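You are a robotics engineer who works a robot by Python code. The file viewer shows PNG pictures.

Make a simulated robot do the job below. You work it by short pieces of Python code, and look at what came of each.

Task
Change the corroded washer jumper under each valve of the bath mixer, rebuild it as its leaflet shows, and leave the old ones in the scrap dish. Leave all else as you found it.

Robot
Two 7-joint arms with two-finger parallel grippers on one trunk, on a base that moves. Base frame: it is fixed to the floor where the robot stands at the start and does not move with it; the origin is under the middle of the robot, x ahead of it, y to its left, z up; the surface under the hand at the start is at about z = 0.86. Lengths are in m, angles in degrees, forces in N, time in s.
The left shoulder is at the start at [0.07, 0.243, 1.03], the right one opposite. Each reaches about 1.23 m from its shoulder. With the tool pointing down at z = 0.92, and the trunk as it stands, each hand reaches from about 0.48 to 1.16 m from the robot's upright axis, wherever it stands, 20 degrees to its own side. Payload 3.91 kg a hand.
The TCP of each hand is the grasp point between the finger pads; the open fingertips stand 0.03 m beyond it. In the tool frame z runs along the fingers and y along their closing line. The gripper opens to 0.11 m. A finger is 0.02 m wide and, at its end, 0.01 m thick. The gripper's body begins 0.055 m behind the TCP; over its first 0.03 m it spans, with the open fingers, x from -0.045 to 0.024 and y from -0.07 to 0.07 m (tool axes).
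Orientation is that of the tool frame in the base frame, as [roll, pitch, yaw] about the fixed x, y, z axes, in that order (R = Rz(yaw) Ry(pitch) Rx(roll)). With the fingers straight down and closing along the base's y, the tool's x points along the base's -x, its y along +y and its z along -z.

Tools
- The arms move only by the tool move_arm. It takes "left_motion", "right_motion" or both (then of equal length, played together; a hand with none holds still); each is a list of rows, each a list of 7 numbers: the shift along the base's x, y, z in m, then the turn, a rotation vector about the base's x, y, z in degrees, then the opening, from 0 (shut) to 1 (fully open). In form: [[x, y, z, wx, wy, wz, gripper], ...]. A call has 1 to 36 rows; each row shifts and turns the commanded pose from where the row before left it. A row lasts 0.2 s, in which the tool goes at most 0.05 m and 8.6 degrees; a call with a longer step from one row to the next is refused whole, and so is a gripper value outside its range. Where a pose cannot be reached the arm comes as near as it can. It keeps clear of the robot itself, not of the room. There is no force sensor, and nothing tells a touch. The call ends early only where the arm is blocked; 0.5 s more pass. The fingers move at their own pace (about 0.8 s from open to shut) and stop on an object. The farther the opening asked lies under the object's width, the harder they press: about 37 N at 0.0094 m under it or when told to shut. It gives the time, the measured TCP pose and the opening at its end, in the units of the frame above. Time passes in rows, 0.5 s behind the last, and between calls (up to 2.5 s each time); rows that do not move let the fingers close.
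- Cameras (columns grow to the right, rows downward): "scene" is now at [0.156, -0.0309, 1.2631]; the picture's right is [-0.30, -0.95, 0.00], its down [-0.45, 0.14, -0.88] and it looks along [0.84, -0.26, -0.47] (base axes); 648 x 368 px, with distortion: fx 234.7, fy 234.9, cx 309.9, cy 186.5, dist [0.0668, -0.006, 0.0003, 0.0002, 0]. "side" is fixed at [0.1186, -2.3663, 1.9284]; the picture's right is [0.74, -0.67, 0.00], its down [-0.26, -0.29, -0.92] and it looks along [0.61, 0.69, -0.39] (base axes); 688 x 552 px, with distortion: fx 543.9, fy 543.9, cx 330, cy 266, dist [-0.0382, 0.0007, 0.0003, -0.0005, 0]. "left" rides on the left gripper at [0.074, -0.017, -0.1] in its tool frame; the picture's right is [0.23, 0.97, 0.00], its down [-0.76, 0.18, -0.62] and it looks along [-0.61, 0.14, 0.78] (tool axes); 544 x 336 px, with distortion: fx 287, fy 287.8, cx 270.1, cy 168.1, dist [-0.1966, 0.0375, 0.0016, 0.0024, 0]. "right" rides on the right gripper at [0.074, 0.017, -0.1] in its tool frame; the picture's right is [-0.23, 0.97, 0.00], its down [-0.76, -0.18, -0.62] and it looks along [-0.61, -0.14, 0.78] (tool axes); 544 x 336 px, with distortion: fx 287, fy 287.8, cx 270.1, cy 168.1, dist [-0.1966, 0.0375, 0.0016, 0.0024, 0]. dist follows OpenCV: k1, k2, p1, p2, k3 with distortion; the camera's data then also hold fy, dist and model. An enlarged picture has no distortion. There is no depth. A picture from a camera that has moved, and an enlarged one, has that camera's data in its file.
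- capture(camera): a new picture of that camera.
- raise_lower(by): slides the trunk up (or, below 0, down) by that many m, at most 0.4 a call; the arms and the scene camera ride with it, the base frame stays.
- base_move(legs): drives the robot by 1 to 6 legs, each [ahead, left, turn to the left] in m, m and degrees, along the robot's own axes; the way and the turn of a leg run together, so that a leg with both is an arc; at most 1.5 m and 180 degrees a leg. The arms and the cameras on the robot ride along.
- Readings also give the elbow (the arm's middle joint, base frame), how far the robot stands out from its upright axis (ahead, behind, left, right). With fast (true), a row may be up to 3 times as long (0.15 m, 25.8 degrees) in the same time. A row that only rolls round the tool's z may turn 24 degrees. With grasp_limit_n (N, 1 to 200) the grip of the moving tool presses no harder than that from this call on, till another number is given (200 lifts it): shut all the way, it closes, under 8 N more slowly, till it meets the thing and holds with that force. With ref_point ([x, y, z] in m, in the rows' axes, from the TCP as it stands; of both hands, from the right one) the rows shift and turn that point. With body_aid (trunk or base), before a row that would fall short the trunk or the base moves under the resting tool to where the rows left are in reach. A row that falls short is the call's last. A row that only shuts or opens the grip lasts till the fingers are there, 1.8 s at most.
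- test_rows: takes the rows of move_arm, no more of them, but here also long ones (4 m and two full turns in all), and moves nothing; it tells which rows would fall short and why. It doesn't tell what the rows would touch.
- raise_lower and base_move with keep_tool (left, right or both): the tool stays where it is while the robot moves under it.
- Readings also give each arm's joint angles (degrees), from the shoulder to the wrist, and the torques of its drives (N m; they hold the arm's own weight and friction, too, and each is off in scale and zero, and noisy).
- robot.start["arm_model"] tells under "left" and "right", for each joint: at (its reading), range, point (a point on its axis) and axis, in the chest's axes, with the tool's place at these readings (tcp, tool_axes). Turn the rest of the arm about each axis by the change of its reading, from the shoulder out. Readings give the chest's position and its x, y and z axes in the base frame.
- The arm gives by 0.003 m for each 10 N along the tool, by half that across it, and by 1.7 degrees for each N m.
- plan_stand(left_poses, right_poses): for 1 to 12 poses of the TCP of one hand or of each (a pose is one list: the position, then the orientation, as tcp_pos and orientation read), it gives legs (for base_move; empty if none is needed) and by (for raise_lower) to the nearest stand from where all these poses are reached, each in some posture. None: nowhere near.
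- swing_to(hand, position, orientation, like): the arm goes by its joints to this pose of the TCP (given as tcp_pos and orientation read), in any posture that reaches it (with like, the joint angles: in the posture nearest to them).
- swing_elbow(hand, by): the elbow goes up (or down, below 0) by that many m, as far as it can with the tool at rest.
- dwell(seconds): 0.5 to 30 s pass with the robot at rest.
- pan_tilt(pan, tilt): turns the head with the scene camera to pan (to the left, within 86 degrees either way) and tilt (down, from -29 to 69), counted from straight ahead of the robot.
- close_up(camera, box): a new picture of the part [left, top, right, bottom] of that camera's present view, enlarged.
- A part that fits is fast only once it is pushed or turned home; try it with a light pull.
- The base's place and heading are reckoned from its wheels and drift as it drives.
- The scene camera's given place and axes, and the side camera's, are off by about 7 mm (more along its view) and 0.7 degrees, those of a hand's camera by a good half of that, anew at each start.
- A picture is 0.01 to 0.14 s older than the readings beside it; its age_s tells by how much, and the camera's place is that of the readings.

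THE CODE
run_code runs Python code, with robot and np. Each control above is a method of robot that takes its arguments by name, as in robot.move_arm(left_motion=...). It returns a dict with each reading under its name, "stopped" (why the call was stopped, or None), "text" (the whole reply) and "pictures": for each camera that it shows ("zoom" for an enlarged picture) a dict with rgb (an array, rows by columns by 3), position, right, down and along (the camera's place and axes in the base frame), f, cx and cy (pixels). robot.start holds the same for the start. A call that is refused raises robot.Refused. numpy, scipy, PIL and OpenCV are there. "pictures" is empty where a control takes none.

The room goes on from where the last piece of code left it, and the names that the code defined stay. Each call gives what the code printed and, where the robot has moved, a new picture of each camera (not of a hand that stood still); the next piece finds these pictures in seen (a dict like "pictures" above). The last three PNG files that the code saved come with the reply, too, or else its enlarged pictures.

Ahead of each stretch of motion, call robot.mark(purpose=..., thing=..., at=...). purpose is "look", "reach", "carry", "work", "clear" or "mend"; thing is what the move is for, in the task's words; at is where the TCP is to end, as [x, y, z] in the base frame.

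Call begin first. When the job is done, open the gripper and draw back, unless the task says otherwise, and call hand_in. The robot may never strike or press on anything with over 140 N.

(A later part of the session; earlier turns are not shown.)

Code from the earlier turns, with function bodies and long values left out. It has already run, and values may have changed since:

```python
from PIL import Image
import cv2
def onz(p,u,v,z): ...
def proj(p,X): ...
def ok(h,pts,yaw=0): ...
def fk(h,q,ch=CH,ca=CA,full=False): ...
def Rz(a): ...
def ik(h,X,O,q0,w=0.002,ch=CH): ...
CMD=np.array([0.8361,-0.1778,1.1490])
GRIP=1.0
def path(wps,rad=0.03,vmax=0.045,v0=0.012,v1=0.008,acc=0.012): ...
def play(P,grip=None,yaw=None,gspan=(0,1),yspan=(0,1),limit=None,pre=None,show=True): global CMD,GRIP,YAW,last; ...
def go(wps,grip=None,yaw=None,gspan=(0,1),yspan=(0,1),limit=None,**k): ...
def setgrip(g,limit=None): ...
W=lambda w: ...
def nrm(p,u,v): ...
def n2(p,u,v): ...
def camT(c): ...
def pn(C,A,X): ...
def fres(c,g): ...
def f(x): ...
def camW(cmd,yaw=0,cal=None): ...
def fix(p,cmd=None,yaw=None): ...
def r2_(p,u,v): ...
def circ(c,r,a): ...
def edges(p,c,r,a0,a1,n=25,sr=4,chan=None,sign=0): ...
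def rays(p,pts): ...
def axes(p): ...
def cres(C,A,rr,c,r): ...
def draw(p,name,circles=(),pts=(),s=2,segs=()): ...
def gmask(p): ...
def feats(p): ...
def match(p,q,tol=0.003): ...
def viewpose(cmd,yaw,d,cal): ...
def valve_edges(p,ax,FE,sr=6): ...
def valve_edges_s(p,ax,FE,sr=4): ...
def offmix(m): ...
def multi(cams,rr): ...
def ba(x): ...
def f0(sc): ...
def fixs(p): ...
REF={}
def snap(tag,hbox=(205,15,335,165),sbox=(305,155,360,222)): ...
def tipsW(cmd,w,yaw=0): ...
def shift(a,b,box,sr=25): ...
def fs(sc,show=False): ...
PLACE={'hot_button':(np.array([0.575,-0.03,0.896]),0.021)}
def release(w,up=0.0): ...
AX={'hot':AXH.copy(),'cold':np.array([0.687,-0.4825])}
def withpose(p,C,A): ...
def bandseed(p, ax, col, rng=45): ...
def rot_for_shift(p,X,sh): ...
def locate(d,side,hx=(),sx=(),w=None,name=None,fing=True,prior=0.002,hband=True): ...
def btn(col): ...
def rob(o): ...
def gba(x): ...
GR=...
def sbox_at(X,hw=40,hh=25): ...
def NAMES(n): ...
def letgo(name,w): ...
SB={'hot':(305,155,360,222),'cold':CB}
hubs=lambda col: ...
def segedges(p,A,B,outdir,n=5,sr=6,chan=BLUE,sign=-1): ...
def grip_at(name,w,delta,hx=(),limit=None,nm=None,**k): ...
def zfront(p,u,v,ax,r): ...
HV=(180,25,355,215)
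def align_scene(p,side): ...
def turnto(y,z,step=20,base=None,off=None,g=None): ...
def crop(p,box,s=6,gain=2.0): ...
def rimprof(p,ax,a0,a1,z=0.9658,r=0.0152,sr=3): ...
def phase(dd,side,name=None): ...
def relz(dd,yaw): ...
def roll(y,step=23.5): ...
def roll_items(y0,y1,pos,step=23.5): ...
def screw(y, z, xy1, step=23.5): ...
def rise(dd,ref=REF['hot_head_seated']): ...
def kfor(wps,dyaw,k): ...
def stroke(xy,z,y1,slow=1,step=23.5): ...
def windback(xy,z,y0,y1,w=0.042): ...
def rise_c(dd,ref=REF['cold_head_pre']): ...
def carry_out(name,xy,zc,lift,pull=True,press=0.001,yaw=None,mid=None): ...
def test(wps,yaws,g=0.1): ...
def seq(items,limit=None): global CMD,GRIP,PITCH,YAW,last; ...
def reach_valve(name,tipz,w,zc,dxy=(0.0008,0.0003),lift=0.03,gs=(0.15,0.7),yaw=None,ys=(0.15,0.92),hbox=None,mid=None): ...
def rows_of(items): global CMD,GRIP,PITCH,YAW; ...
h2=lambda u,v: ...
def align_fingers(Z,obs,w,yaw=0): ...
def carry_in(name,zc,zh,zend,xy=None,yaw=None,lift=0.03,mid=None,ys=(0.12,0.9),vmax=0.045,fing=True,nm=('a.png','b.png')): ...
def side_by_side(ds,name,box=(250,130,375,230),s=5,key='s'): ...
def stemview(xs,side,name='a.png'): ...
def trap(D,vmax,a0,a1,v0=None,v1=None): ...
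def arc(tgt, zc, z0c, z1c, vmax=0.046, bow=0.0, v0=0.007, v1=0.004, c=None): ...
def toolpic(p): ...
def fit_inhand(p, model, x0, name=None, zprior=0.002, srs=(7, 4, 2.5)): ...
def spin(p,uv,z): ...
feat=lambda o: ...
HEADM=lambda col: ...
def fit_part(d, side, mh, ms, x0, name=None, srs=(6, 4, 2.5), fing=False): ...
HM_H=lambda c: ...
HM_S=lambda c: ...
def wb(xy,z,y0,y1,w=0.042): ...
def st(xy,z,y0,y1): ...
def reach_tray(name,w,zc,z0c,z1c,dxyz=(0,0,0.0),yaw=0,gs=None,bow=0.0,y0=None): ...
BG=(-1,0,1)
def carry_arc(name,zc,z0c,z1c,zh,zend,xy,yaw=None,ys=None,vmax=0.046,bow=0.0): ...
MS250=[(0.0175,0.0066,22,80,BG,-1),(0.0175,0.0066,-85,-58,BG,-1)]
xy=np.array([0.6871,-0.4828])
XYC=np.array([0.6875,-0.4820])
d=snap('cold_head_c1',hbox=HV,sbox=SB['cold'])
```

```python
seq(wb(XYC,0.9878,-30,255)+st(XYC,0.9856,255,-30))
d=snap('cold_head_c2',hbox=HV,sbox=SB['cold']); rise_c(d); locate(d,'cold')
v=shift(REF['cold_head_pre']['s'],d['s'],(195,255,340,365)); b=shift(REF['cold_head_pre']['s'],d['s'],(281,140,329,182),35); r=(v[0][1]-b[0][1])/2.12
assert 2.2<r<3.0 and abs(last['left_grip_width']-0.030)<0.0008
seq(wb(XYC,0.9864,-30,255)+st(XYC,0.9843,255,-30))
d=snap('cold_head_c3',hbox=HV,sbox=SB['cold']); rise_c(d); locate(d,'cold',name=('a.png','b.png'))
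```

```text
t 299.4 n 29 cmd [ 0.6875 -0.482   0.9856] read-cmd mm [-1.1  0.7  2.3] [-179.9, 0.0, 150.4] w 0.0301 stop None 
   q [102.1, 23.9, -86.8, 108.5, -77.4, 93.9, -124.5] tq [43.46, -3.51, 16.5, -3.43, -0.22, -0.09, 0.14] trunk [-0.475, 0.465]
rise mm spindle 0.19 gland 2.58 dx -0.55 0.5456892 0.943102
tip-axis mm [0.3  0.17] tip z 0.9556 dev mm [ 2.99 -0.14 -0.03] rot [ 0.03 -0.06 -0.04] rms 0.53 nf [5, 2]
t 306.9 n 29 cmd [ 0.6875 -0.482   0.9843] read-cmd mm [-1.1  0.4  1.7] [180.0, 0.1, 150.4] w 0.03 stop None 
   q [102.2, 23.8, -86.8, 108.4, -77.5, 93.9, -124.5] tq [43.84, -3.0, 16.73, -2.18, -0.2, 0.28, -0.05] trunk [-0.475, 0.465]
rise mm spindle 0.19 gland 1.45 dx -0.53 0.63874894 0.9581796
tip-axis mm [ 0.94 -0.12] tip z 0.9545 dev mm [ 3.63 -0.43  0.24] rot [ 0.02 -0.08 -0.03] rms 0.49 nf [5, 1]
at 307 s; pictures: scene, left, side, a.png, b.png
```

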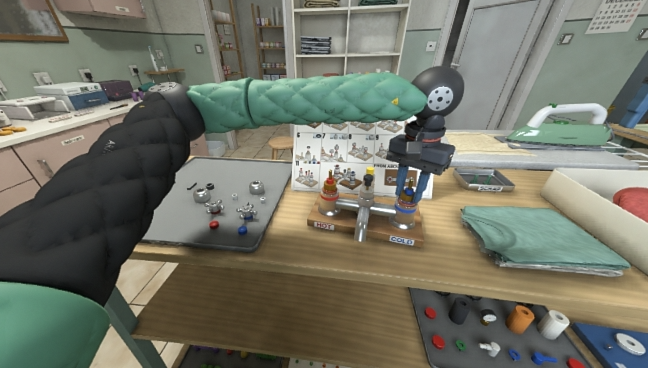

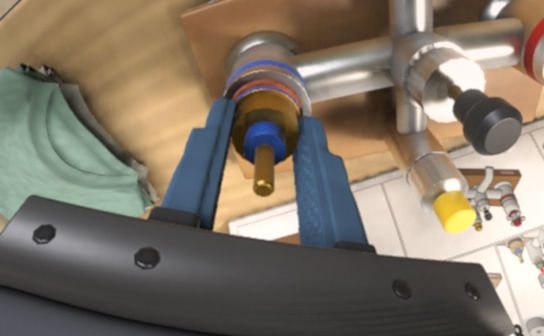

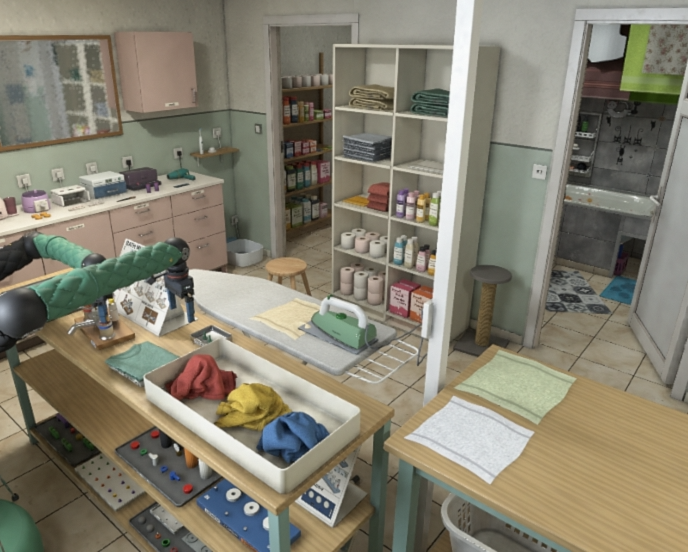

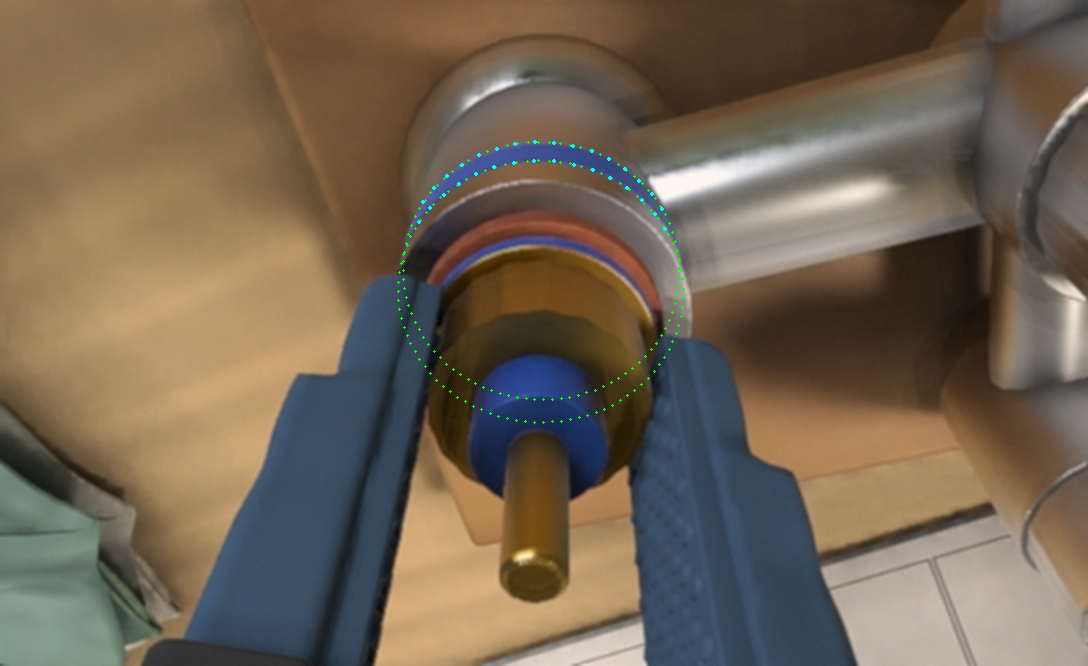

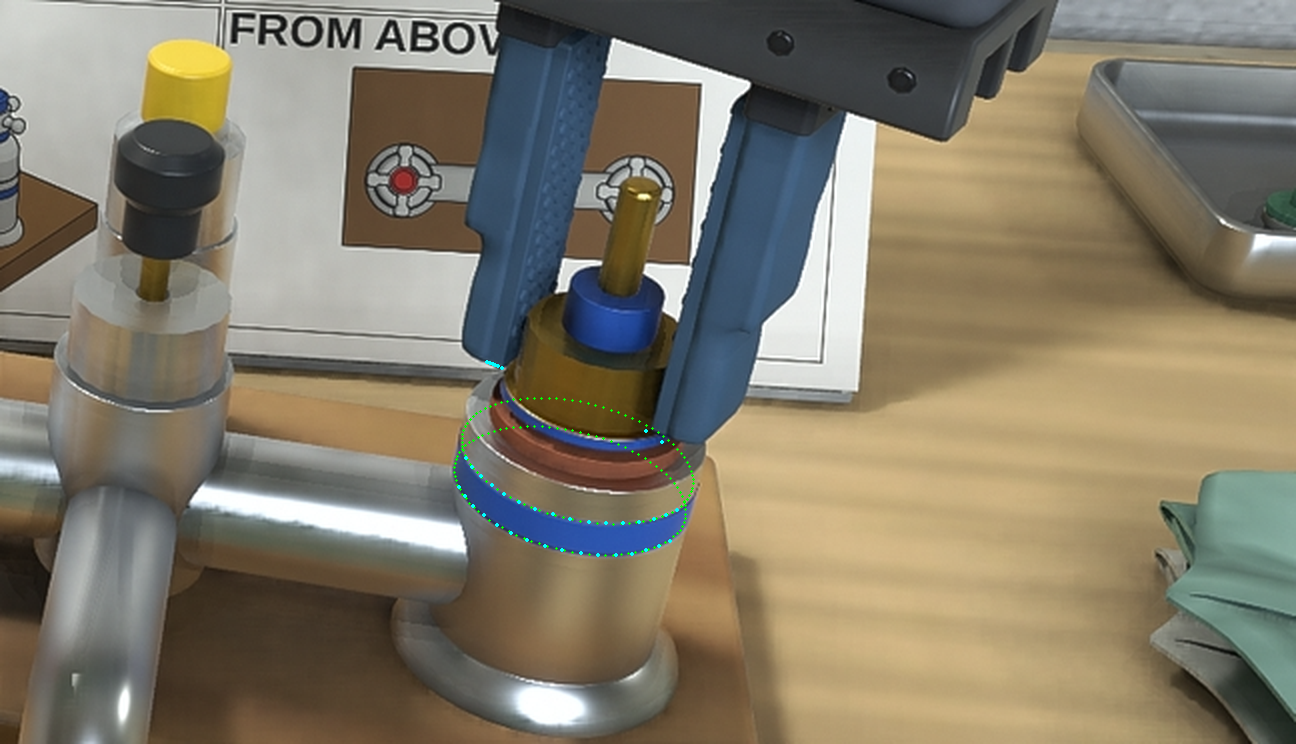

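```python
seq(wb(XYC,0.9850,-30,255)+st(XYC,0.9830,255,30)+[{'P':[np.r_[XYC,0.9830]]*3,'yaw':4}])
d=snap('cold_head_c4',hbox=HV,sbox=SB['cold']); rise_c(d); locate(d,'cold',name=('a.png','b.png'))
```

```text
t 314.2 n 30 cmd [ 0.6875 -0.482   0.983 ] read-cmd mm [-0.7  0.7  0.7] [180.0, -0.2, -175.2] w 0.03 stop None 
   q [103.9, 23.9, -89.2, 108.5, -76.3, 91.9, -90.5] tq [43.75, -1.76, 17.53, -4.09, -0.49, 0.41, 0.13] trunk [-0.475, 0.465]
rise mm spindle 0.30 gland -0.00 dx -0.83 0.7876156 0.95626956
tip-axis mm [0.1  0.35] tip z 0.9531 dev mm [2.82 0.05 0.12] rot [-0.03 -0.05  0.03] rms 0.49 nf [4, 5]
at 314 s; pictures: scene, left, side, a.png, b.png
```

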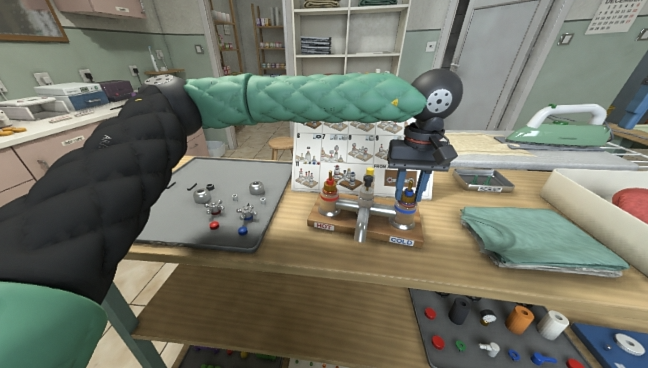

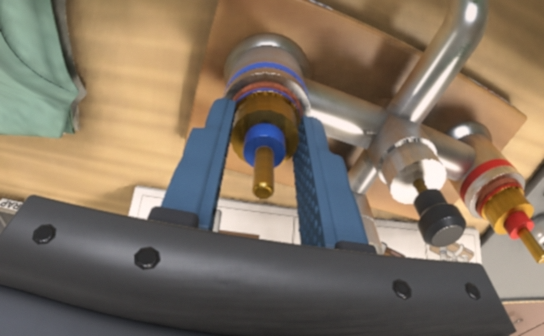

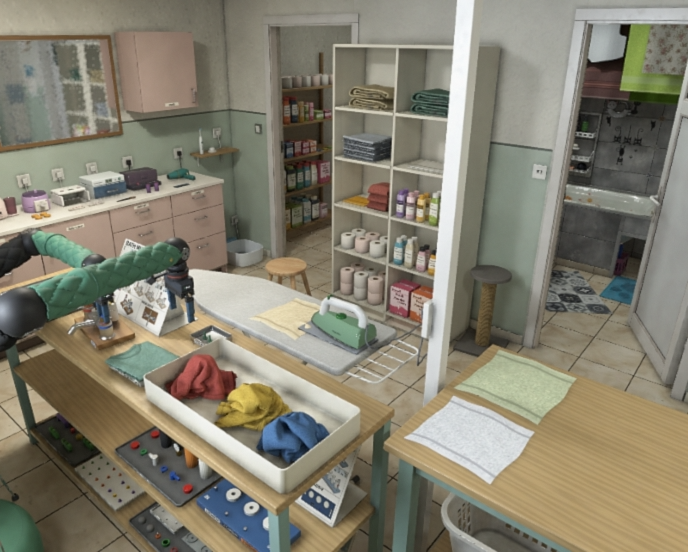

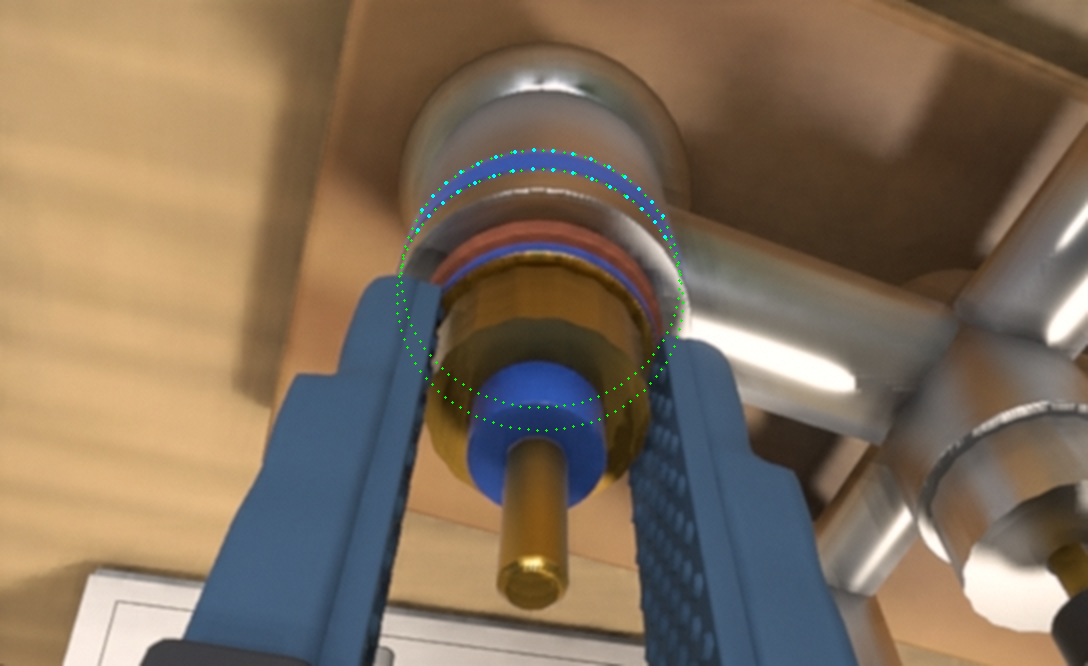

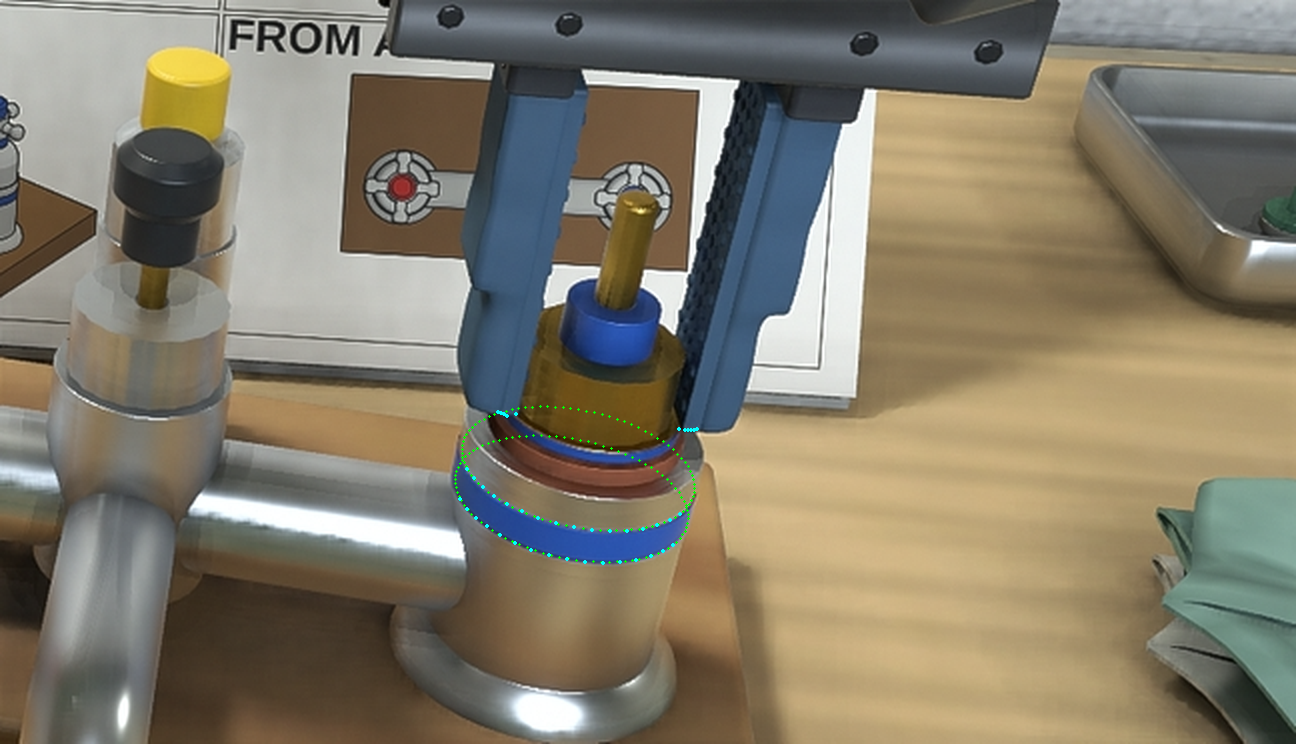

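```python
seq([{'P':[CMD.copy()]*2,'yaw':-8}])
d=snap('cold_head_c5',hbox=HV,sbox=SB['cold']); rise_c(d); locate(d,'cold')
Image.fromarray(np.hstack([crop(REF[k]['h'],(210,120,330,200),5,2.2) for k in ('cold_head_c4','cold_head_c5')])).save('a.png')
```

```text
t 314.9 n 2 cmd [ 0.6875 -0.482   0.983 ] read-cmd mm [-0.7  0.6  0.6] [-180.0, -0.1, 173.4] w 0.0301 stop None 
   q [102.9, 23.9, -88.1, 108.5, -76.9, 92.8, -101.8] tq [43.76, -3.59, 17.38, -3.02, -0.31, 0.6, -0.08] trunk [-0.475, 0.465]
rise mm spindle 0.31 gland 0.02 dx -0.7 0.82606757 0.9628756
tip-axis mm [0.22 0.26] tip z 0.9530 dev mm [ 2.93 -0.05 -0.04] rot [-0.05 -0.02  0.03] rms 0.42 nf [5, 4]
at 315 s; pictures: scene, left, side, a.png
```

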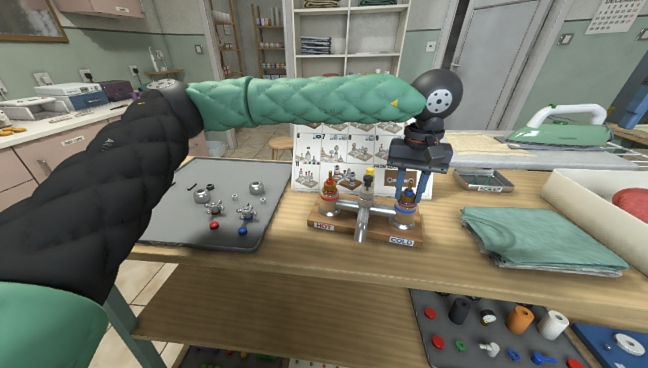

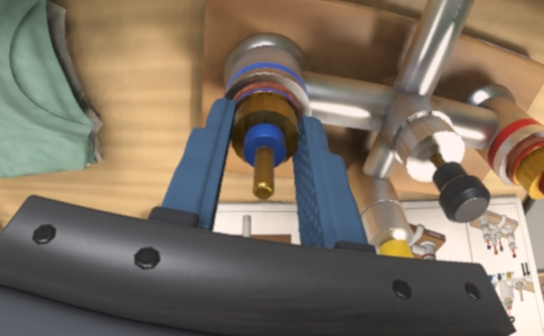

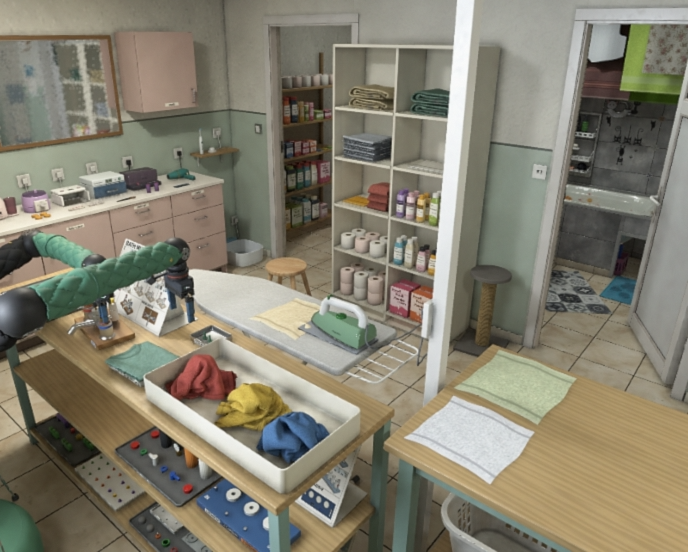

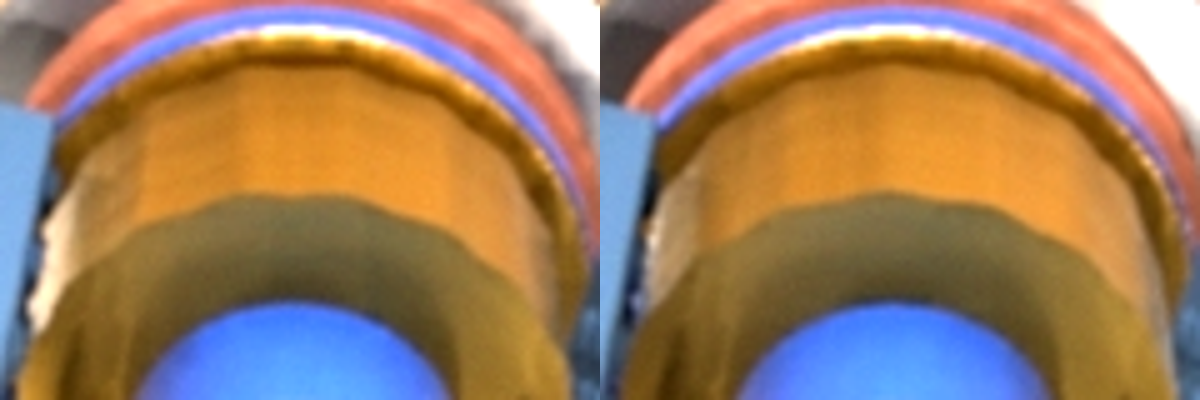

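```python
robot.mark(purpose='clear',thing=NAMES('cold_head'),at=list(CMD))
seq([{'g':W(0.046)}])
d=reach_tray('hot_shroud',0.060,1.056,1.036,0.945,yaw=0,dxyz=(0,0.0003,0.0012))
def cmp3(keys,name='c.png',box=(170,60,370,300),s=2):
    Image.fromarray(np.hstack([crop(REF[k]['h'],box,s,1.0) for k in keys])).save(name)
cmp3(['hot_shroud_seated','hot_shroud_down','hot_shroud_left','hot_shroud_re'])
print([(k,REF[k]['h']['f'],REF[k].get('tip')) for k in REF if 'hot_shroud' in k])
```

```text
t 315.7 n 1 cmd [ 0.6875 -0.482   0.983 ] read-cmd mm [-0.4  1.1  0.2] [179.8, -0.2, 172.8] w 0.0458 stop None 
   q [102.9, 23.9, -88.1, 108.5, -76.9, 92.9, -102.3] tq [44.82, -1.76, 19.01, -2.26, -0.25, -0.12, -0.04] trunk [-0.475, 0.465]
t 321.8 n 26 cmd [0.675  0.0753 0.8976] read-cmd mm [ 0.  -1.2  0.6] [-179.9, 0.3, -179.2] w 0.0587 stop None 
   q [97.6, 77.7, -91.2, 115.4, -86.2, 94.4, -141.7] tq [28.64, -5.31, 18.78, 0.7, -0.33, 0.38, 0.43] trunk [-0.475, 0.465]
[('hot_shroud_pre', 589.4, array([ 0.6914, -0.3012,  0.9484])), ('hot_shroud_seated', 470.9, array([ 0.6913, -0.302 ,  0.9489])), ('hot_shroud_off', 470.9, array([ 0.6917, -0.3021,  0.9574])), ('hot_shroud_down', 470.9, None), ('hot_shroud_left', 470.9, None), ('hot_shroud_re', 470.9, None)]
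at 322 s; pictures: scene, left, side, a.png, b.png, c.png
```

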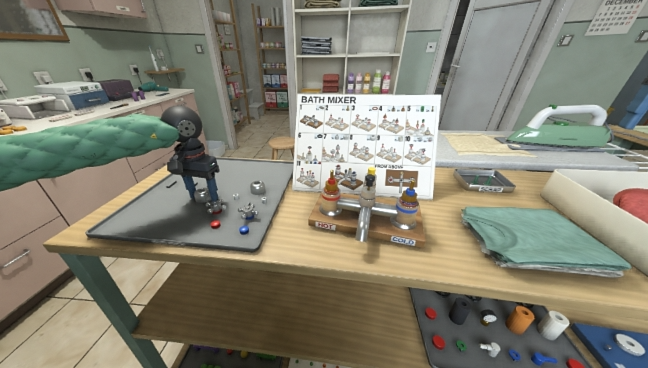

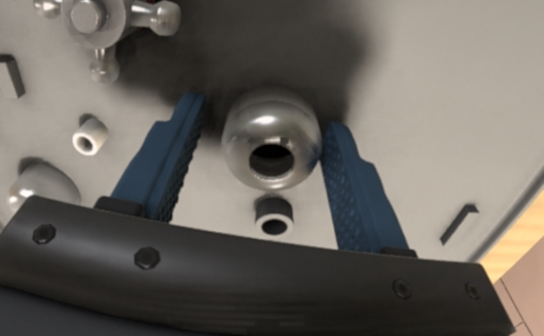

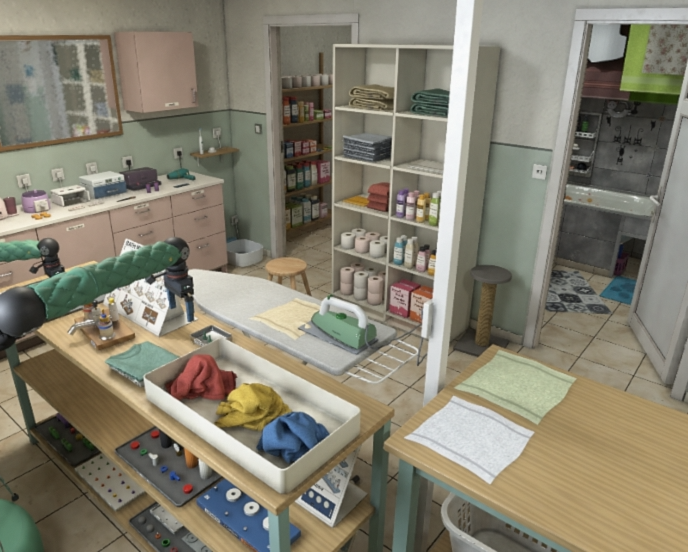

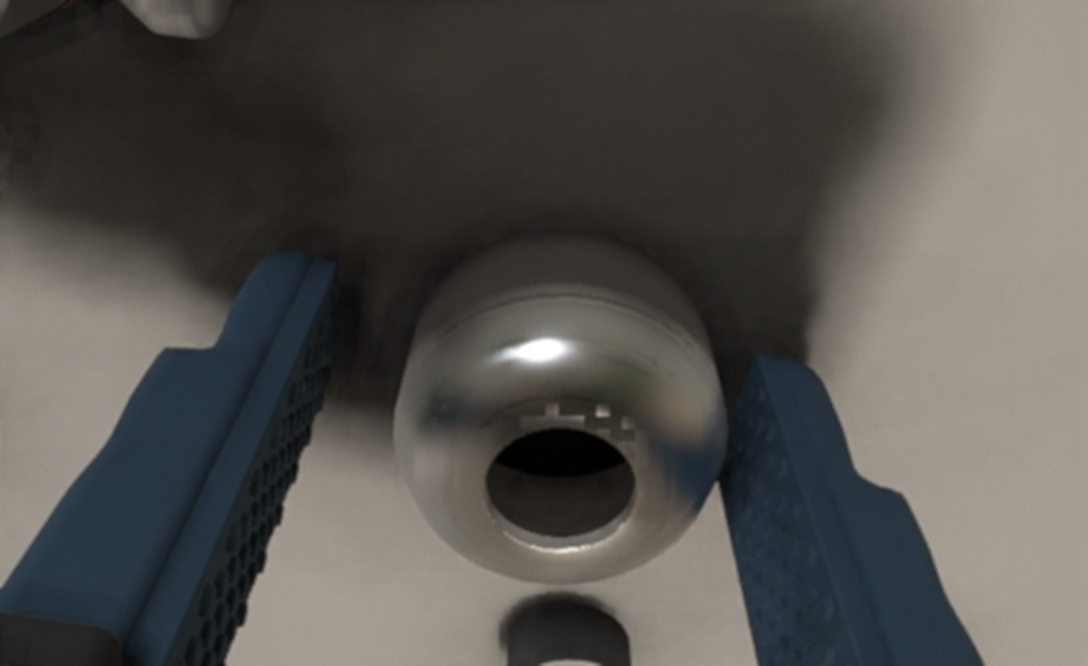

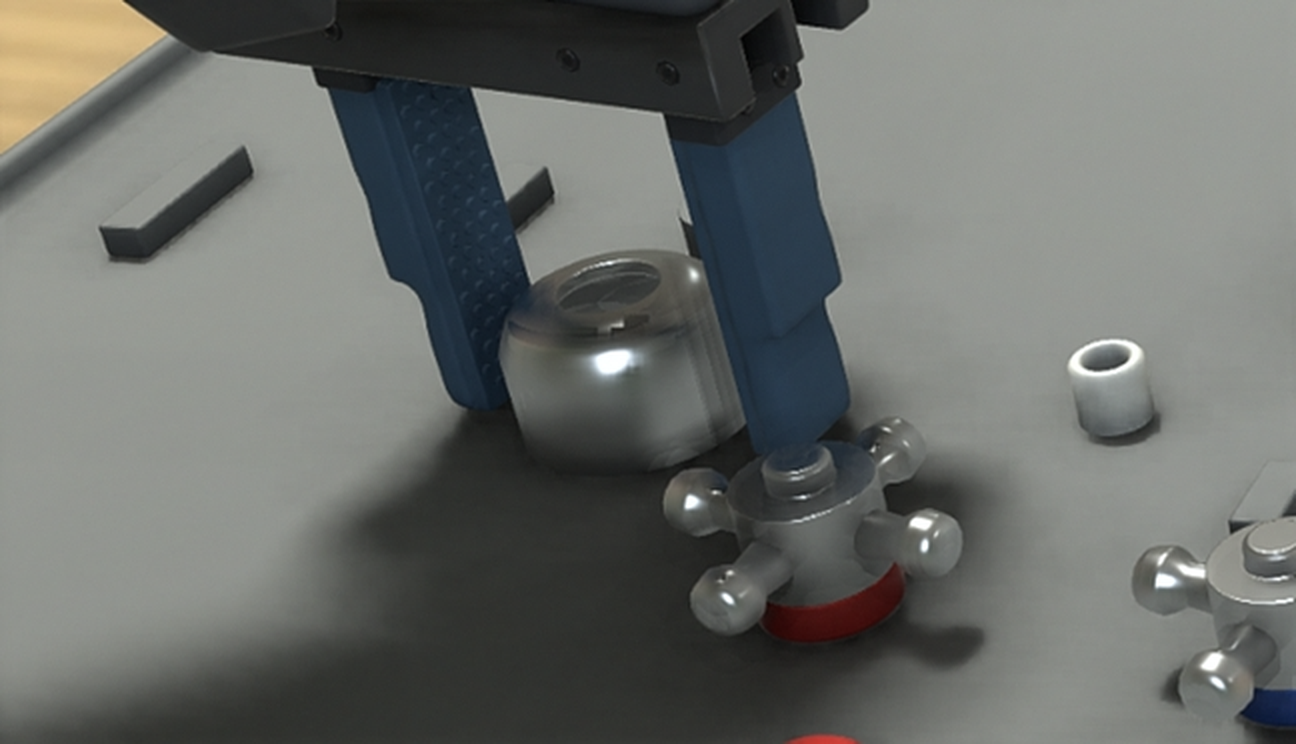

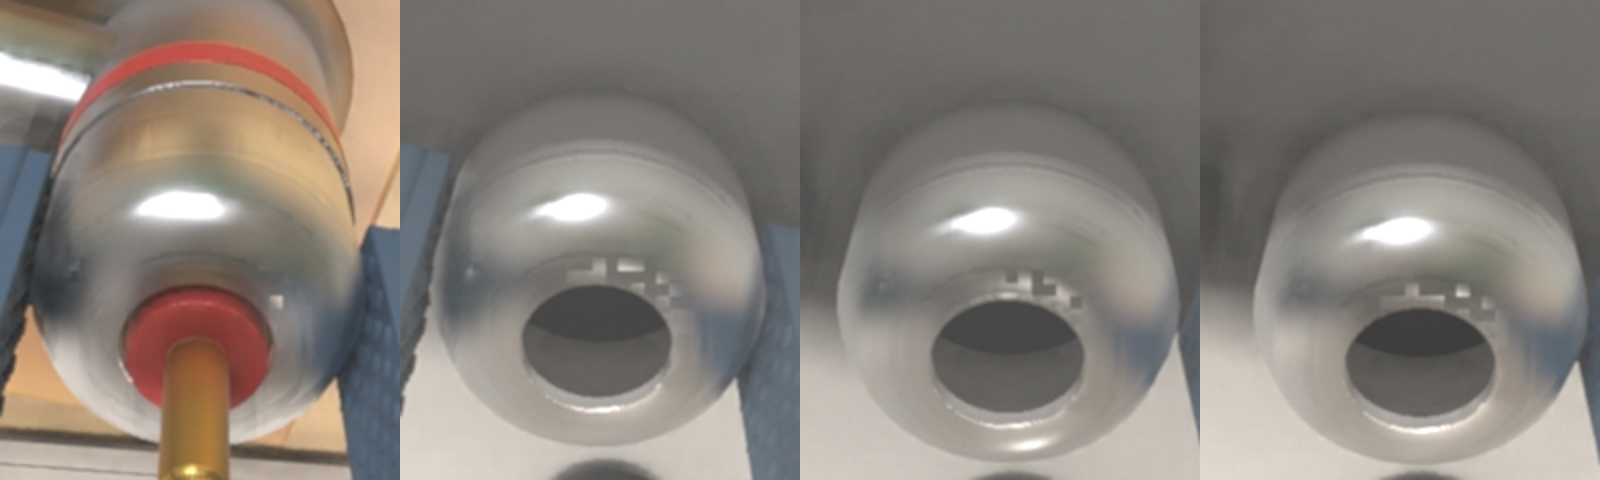

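```python
def offs(ref,new,box,zf,dz=0.0,xy0=(0,0),sr=30):
    # offset (x,y) of a part in the hand against a reference picture, from one feature at zf over the fingertips
    s=shift(ref,new,box,sr); T=toolpic(ref); X=np.array([*xy0,zf]); uv=proj(T,X)+s[0]; o=onz(T,*uv,zf+dz)-X
    print('shift',s[0].round(1),'%.2f'%s[1],'offset mm',(o*1e3).round(2)); return o
for dz in (0,0.001): offs(REF['hot_shroud_down']['h'],d['h'],(225,195,312,270),0.025,dz)
offs(REF['hot_shroud_seated']['h'],REF['hot_shroud_off']['h'],(186,150,350,260),0.025)
print(REF['hot_shroud_down']['cmd'],GR['hot_shroud'])
```

```text
shift [11.7 10.5] 0.97 offset mm [ 2.58  3.66 -0.  ]
shift [11.7 10.5] 0.97 offset mm [1.82 3.47 1.  ]
shift [ 0.  -0.2] 0.93 offset mm [-0.05 -0.01 -0.  ]
[0.675  0.075  0.8964] {'off': array([0.0001, 0.0002, 0.0049])}
at 322 s; pictures: none, as the robot has not moved
```

```python
def take(name,delta,w):
    q=CMD+delta
    seq(([{'P':[q],'g':(GRIP+W(w))/2},{'P':[q],'g':W(w)}] if np.abs(delta).max()>0.0005 else [])+[{'g':0}])
    d=snap(name+'_grip',hbox=HV,sbox=sbox_at(PLACE[name][0]-[0,0,.02])); cmp3([name+'_seated',name+'_down',name+'_grip']); return d
d=take('hot_shroud',np.array([0.002,0.003,0.0005]),0.054)
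offs(REF['hot_shroud_down']['h'],d['h'],(225,195,312,270),0.025)
```

```text
t 323.2 n 3 cmd [0.677  0.0783 0.8981] read-cmd mm [ 0.3  0.2 -0.1] [179.9, 0.0, -179.2] w 0.0443 stop None 
   q [97.6, 77.6, -91.1, 114.9, -86.2, 94.8, -142.0] tq [29.11, -5.51, 20.44, -2.04, -0.39, -0.12, 0.03] trunk [-0.475, 0.465]
shift [ 0.2 -0. ] 0.99 offset mm [-0.02  0.06 -0.  ]
at 323 s; pictures: scene, left, side, c.png
```

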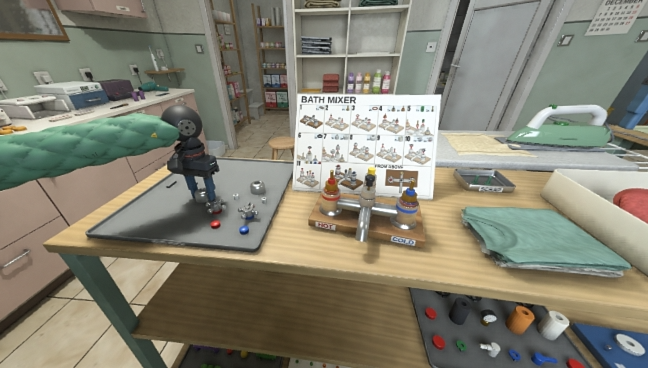

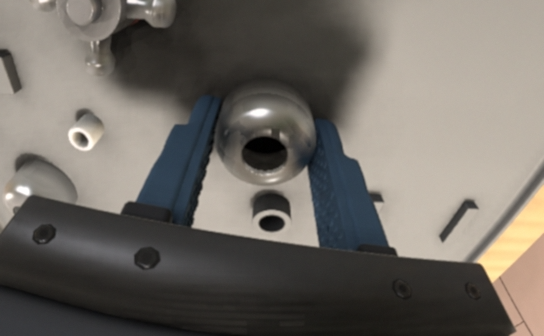

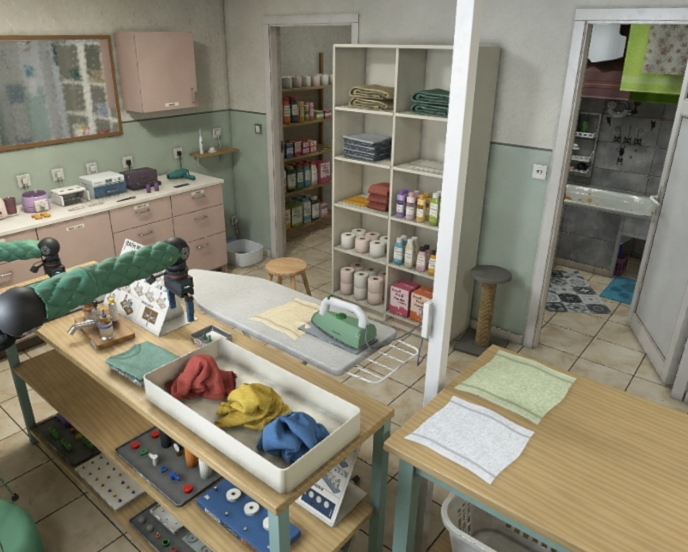

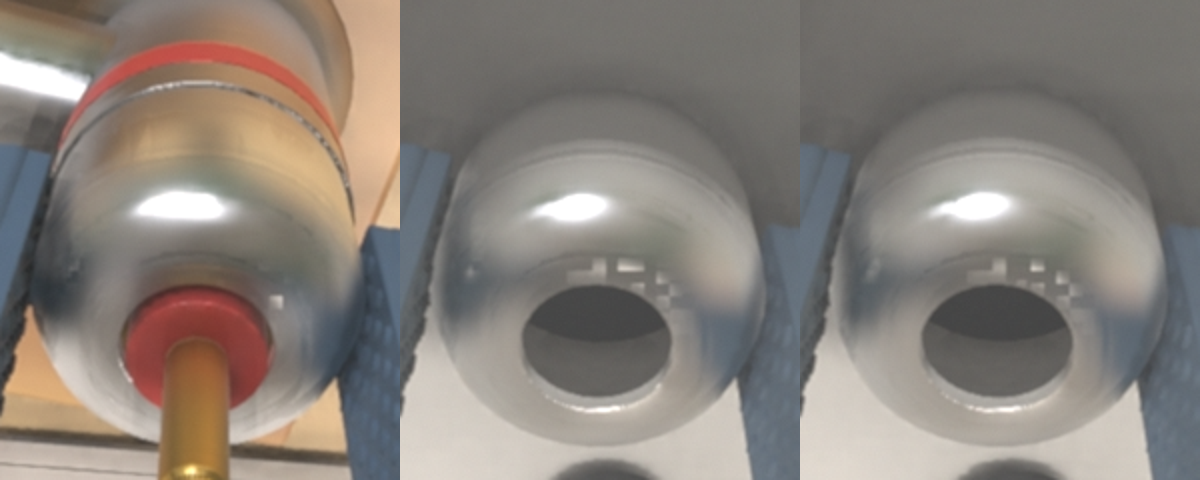

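```python
d=carry_arc('hot_shroud',1.062,0.935,1.040,1.004,0.977,(0.6915,-0.3015))
locate(d,'hot',name=('a.png','b.png'))
```

```text
[[0.689, -0.248, 1.062], [0.69, -0.271, 1.062], [0.691, -0.288, 1.062], [0.691, -0.298, 1.062], [0.692, -0.301, 1.054], [0.692, -0.302, 1.037], [0.692, -0.302, 1.019], [0.692, -0.302, 1.008], [0.692, -0.302, 1.004]]
t 328.4 n 21 cmd [ 0.6915 -0.3015  1.004 ] read-cmd mm [-0.8  1.4  0.3] [179.9, 0.1, -179.2] w 0.0443 stop None 
   q [104.1, 42.5, -87.0, 115.7, -75.6, 96.5, -105.2] tq [40.76, -5.07, 19.46, -2.16, -0.29, -0.04, -0.05] trunk [-0.475, 0.465]
tip-axis mm [0.01 0.31] tip z 0.9744 dev mm [-0.25 -0.41  0.42] rot [-0.01  0.02  0.01] rms 0.39 nf [5, 5]
at 328 s; pictures: scene, left, side, a.png, b.png
```

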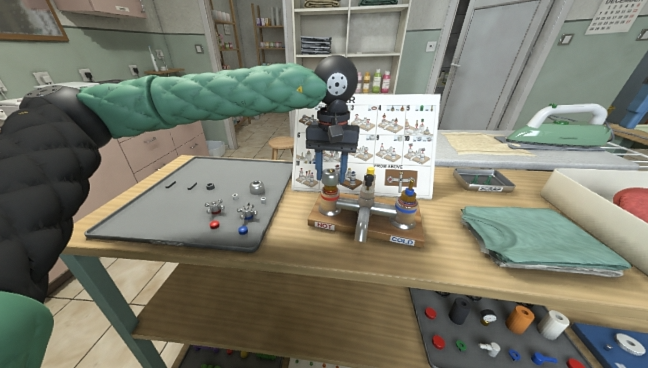

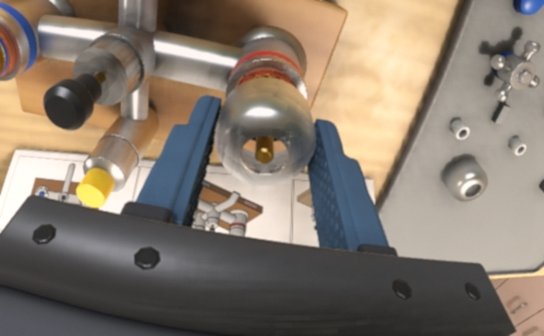

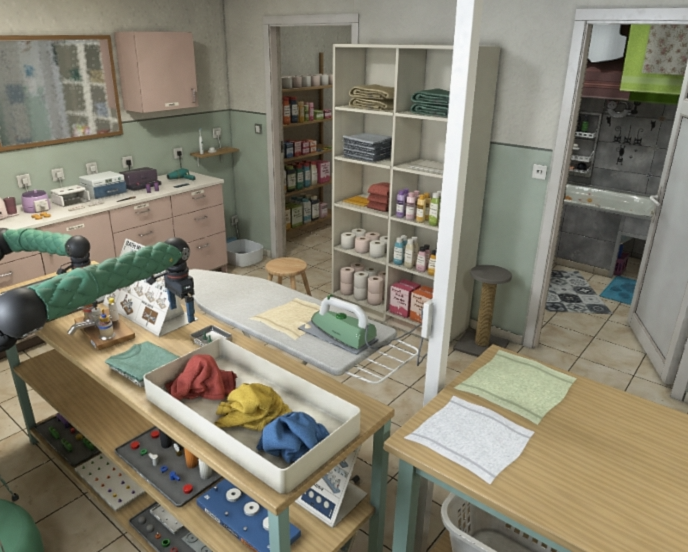

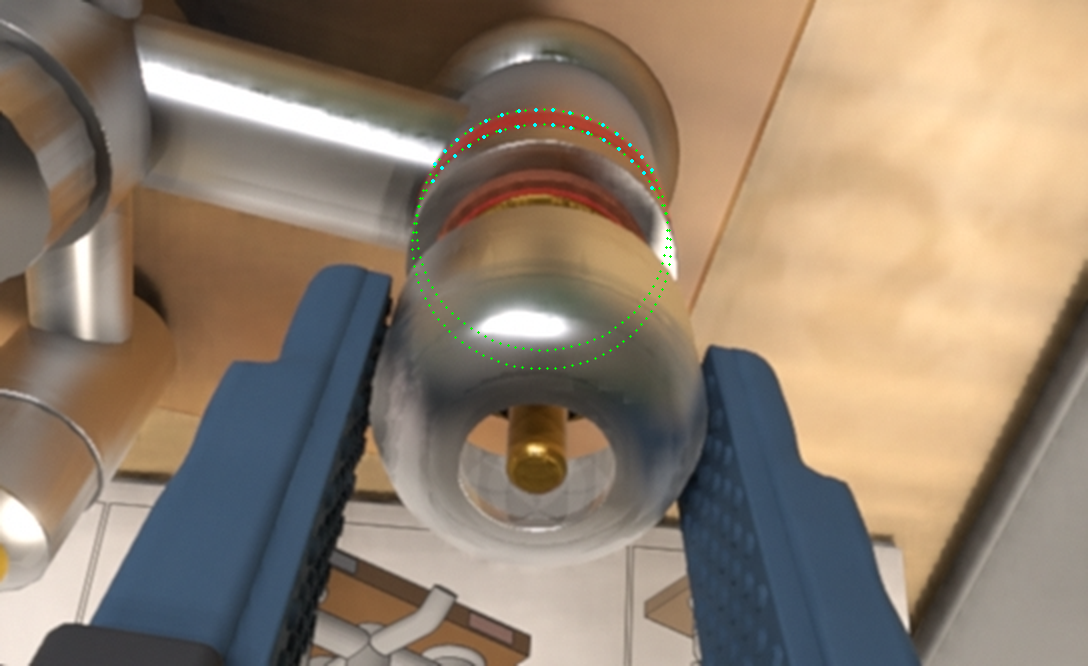

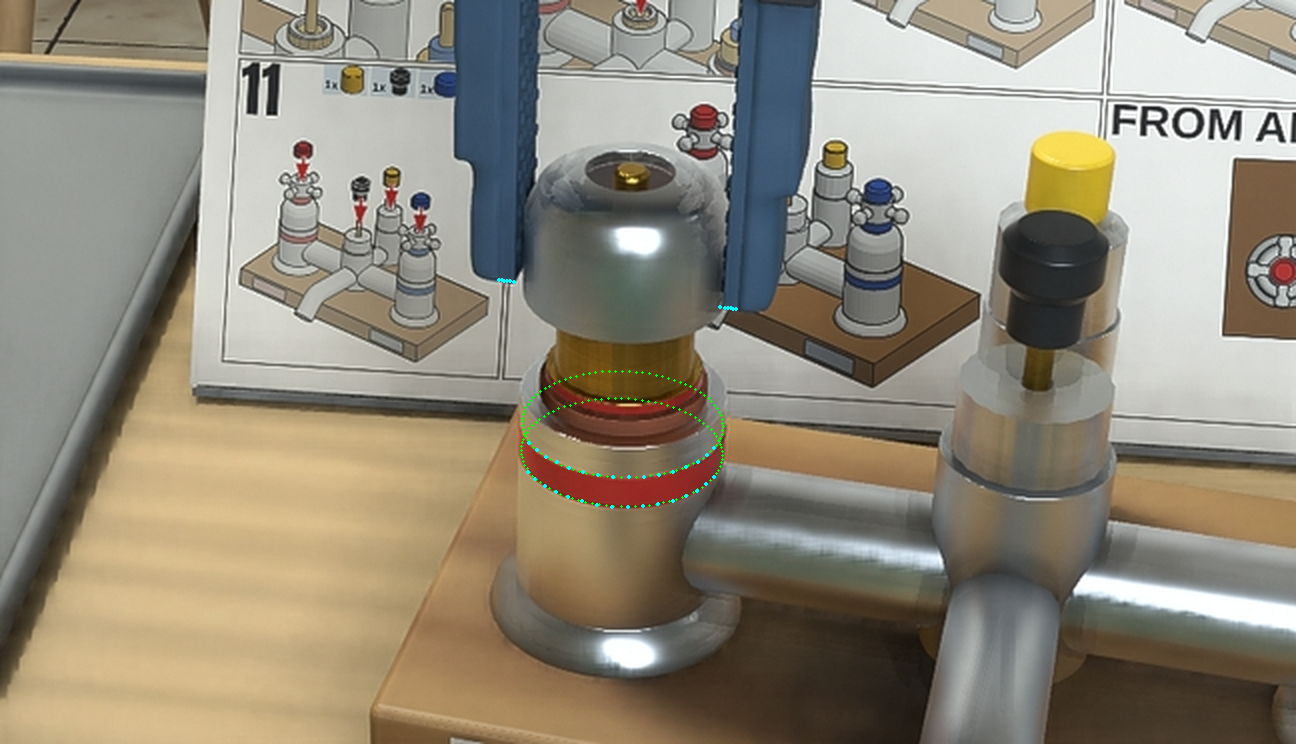

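```python
for k in REF:
    if k.endswith(('_seated','_off')) and 'tip' in REF[k]: print(k,REF[k]['cmd'],REF[k]['tip'],(REF[k]['dev']*1e3).round(1),REF[k]['w'])
xy=CMD[:2]+[0.0,-0.0002]
seq([{'P':[np.r_[xy,z] for z in (0.9995,0.992,0.986,0.982,0.979)]}])
d=snap('hot_shroud_in',hbox=HV,sbox=SB['hot']); locate(d,'hot')
if d['tip'][2]<0.953:
    robot.mark(purpose='work',thing=NAMES('hot_shroud'),at=[*xy,0.9745])
    seq([{'P':[np.r_[xy,z] for z in (0.9765,0.9745)]}])
    d=snap('hot_shroud_press',hbox=HV,sbox=SB['hot']); locate(d,'hot')
def cmps(keys,side,name='a.png',zc=0.965,hw=75,hh=75,s=3):
    ims=[]
    for k in keys:
        P_=align_scene(REF[k]['s'],side); uv=proj(P_,[*AX[side],zc]); M=np.float32([[s,0,s*(hw-uv[0])],[0,s,s*(hh-uv[1])]])
        ims.append(cv2.warpAffine(P_['rgb'],M,(2*hw*s,2*hh*s),flags=cv2.INTER_CUBIC))
    Image.fromarray(np.hstack(ims)).save(name); return ims
cmps(['hot_shroud_seated','hot_shroud_in',[k for k in REF][-1]],'hot');
```

```text
hot_button_seated [ 0.6913 -0.3018  1.0357] [ 0.6899 -0.302   1.0059] [-1.4 -0.3  0.2] 0.021
hot_button_off [ 0.6913 -0.3018  1.0537] [ 0.6895 -0.3025  1.0246] [-1.8 -0.8  0.9] 0.021
cold_button_seated [ 0.6907 -0.4824  1.0359] [ 0.6895 -0.4821  1.0076] [-1.2  0.2  1.6] 0.021
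hot_handle_seated [ 0.6913 -0.3007  1.0155] [ 0.6912 -0.3021  0.9853] [-0.1 -1.4 -0.2] 0.057
hot_handle_off [ 0.6913 -0.3007  1.0435] [ 0.6914 -0.3004  1.0151] [0.1 0.2 1.6] 0.0572
cold_handle_seated [ 0.6889 -0.4824  1.0152] [ 0.6905 -0.4821  0.986 ] [1.7 0.3 0.8] 0.0574
hot_sleeve_seated [ 0.6912 -0.3009  1.0075] [ 0.6916 -0.3014  0.9795] [ 0.5 -0.6  2. ] 0.0135
hot_sleeve_off [ 0.6912 -0.3009  1.0365] [ 0.6905 -0.3004  1.008 ] [-0.6  0.5  1.5] 0.0135
cold_sleeve_seated [ 0.6892 -0.4823  1.0085] [ 0.691  -0.4821  0.9796] [1.9 0.1 1.1] 0.0136
hot_shroud_seated [ 0.6912 -0.3021  0.9778] [ 0.6913 -0.302   0.9489] [0.1 0.1 1.1] 0.0443
hot_shroud_off [ 0.6912 -0.3021  0.9868] [ 0.6917 -0.3021  0.9574] [ 0.5 -0.1  0.6] 0.0443
cold_shroud_seated [ 0.6875 -0.4813  0.9778] [ 0.6908 -0.482   0.9488] [ 3.3 -0.8  1. ] 0.0441
hot_head_seated [ 0.6918 -0.302   0.983 ] [ 0.6922 -0.3018  0.9522] [ 0.4  0.1 -0.8] 0.0303
cold_head_seated [ 0.6874 -0.4813  0.9838] [ 0.6907 -0.4822  0.9536] [ 3.3 -1.  -0.2] 0.0301
hot_old_seated [ 0.6915 -0.3006  0.981 ] [ 0.6914 -0.3011  0.9522] [-0.1 -0.6  1.2] 0.0067
hot_old_off [ 0.6915 -0.3006  1.005 ] [ 0.6905 -0.3017  0.9761] [-0.9 -1.2  1.1] 0.0067
cold_old_seated [ 0.6879 -0.4832  0.9815] [ 0.6914 -0.4828  0.9515] [3.6 0.4 0. ] 0.0063
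t 329.7 n 5 cmd [ 0.6915 -0.3017  0.979 ] read-cmd mm [0.2 0.9 0.7] [179.9, 0.0, -179.3] w 0.0443 stop None 
   q [102.3, 42.7, -87.7, 116.5, -77.6, 95.3, -105.0] tq [42.0, -2.79, 18.44, -2.95, -0.79, 0.94, 0.02] trunk [-0.475, 0.465]
tip-axis mm [0.41 0.95] tip z 0.9494 dev mm [0.15 0.44 0.36] rot [-0.    0.05  0.01] rms 0.44 nf [5, 5]
t 330.3 n 2 cmd [ 0.6915 -0.3017  0.9745] read-cmd mm [0.5 2.  4.2] [-180.0, 0.1, -179.2] w 0.0443 stop None 
   q [102.2, 42.8, -87.7, 116.6, -77.8, 95.1, -105.0] tq [36.35, -4.19, 16.02, -2.4, 0.17, -0.03, 0.03] trunk [-0.475, 0.465]
tip-axis mm [0.27 0.86] tip z 0.9481 dev mm [0.01 0.34 3.64] rot [-0.01  0.03  0.02] rms 0.50 nf [5, 5]
at 330 s; pictures: scene, left, side, a.png
```

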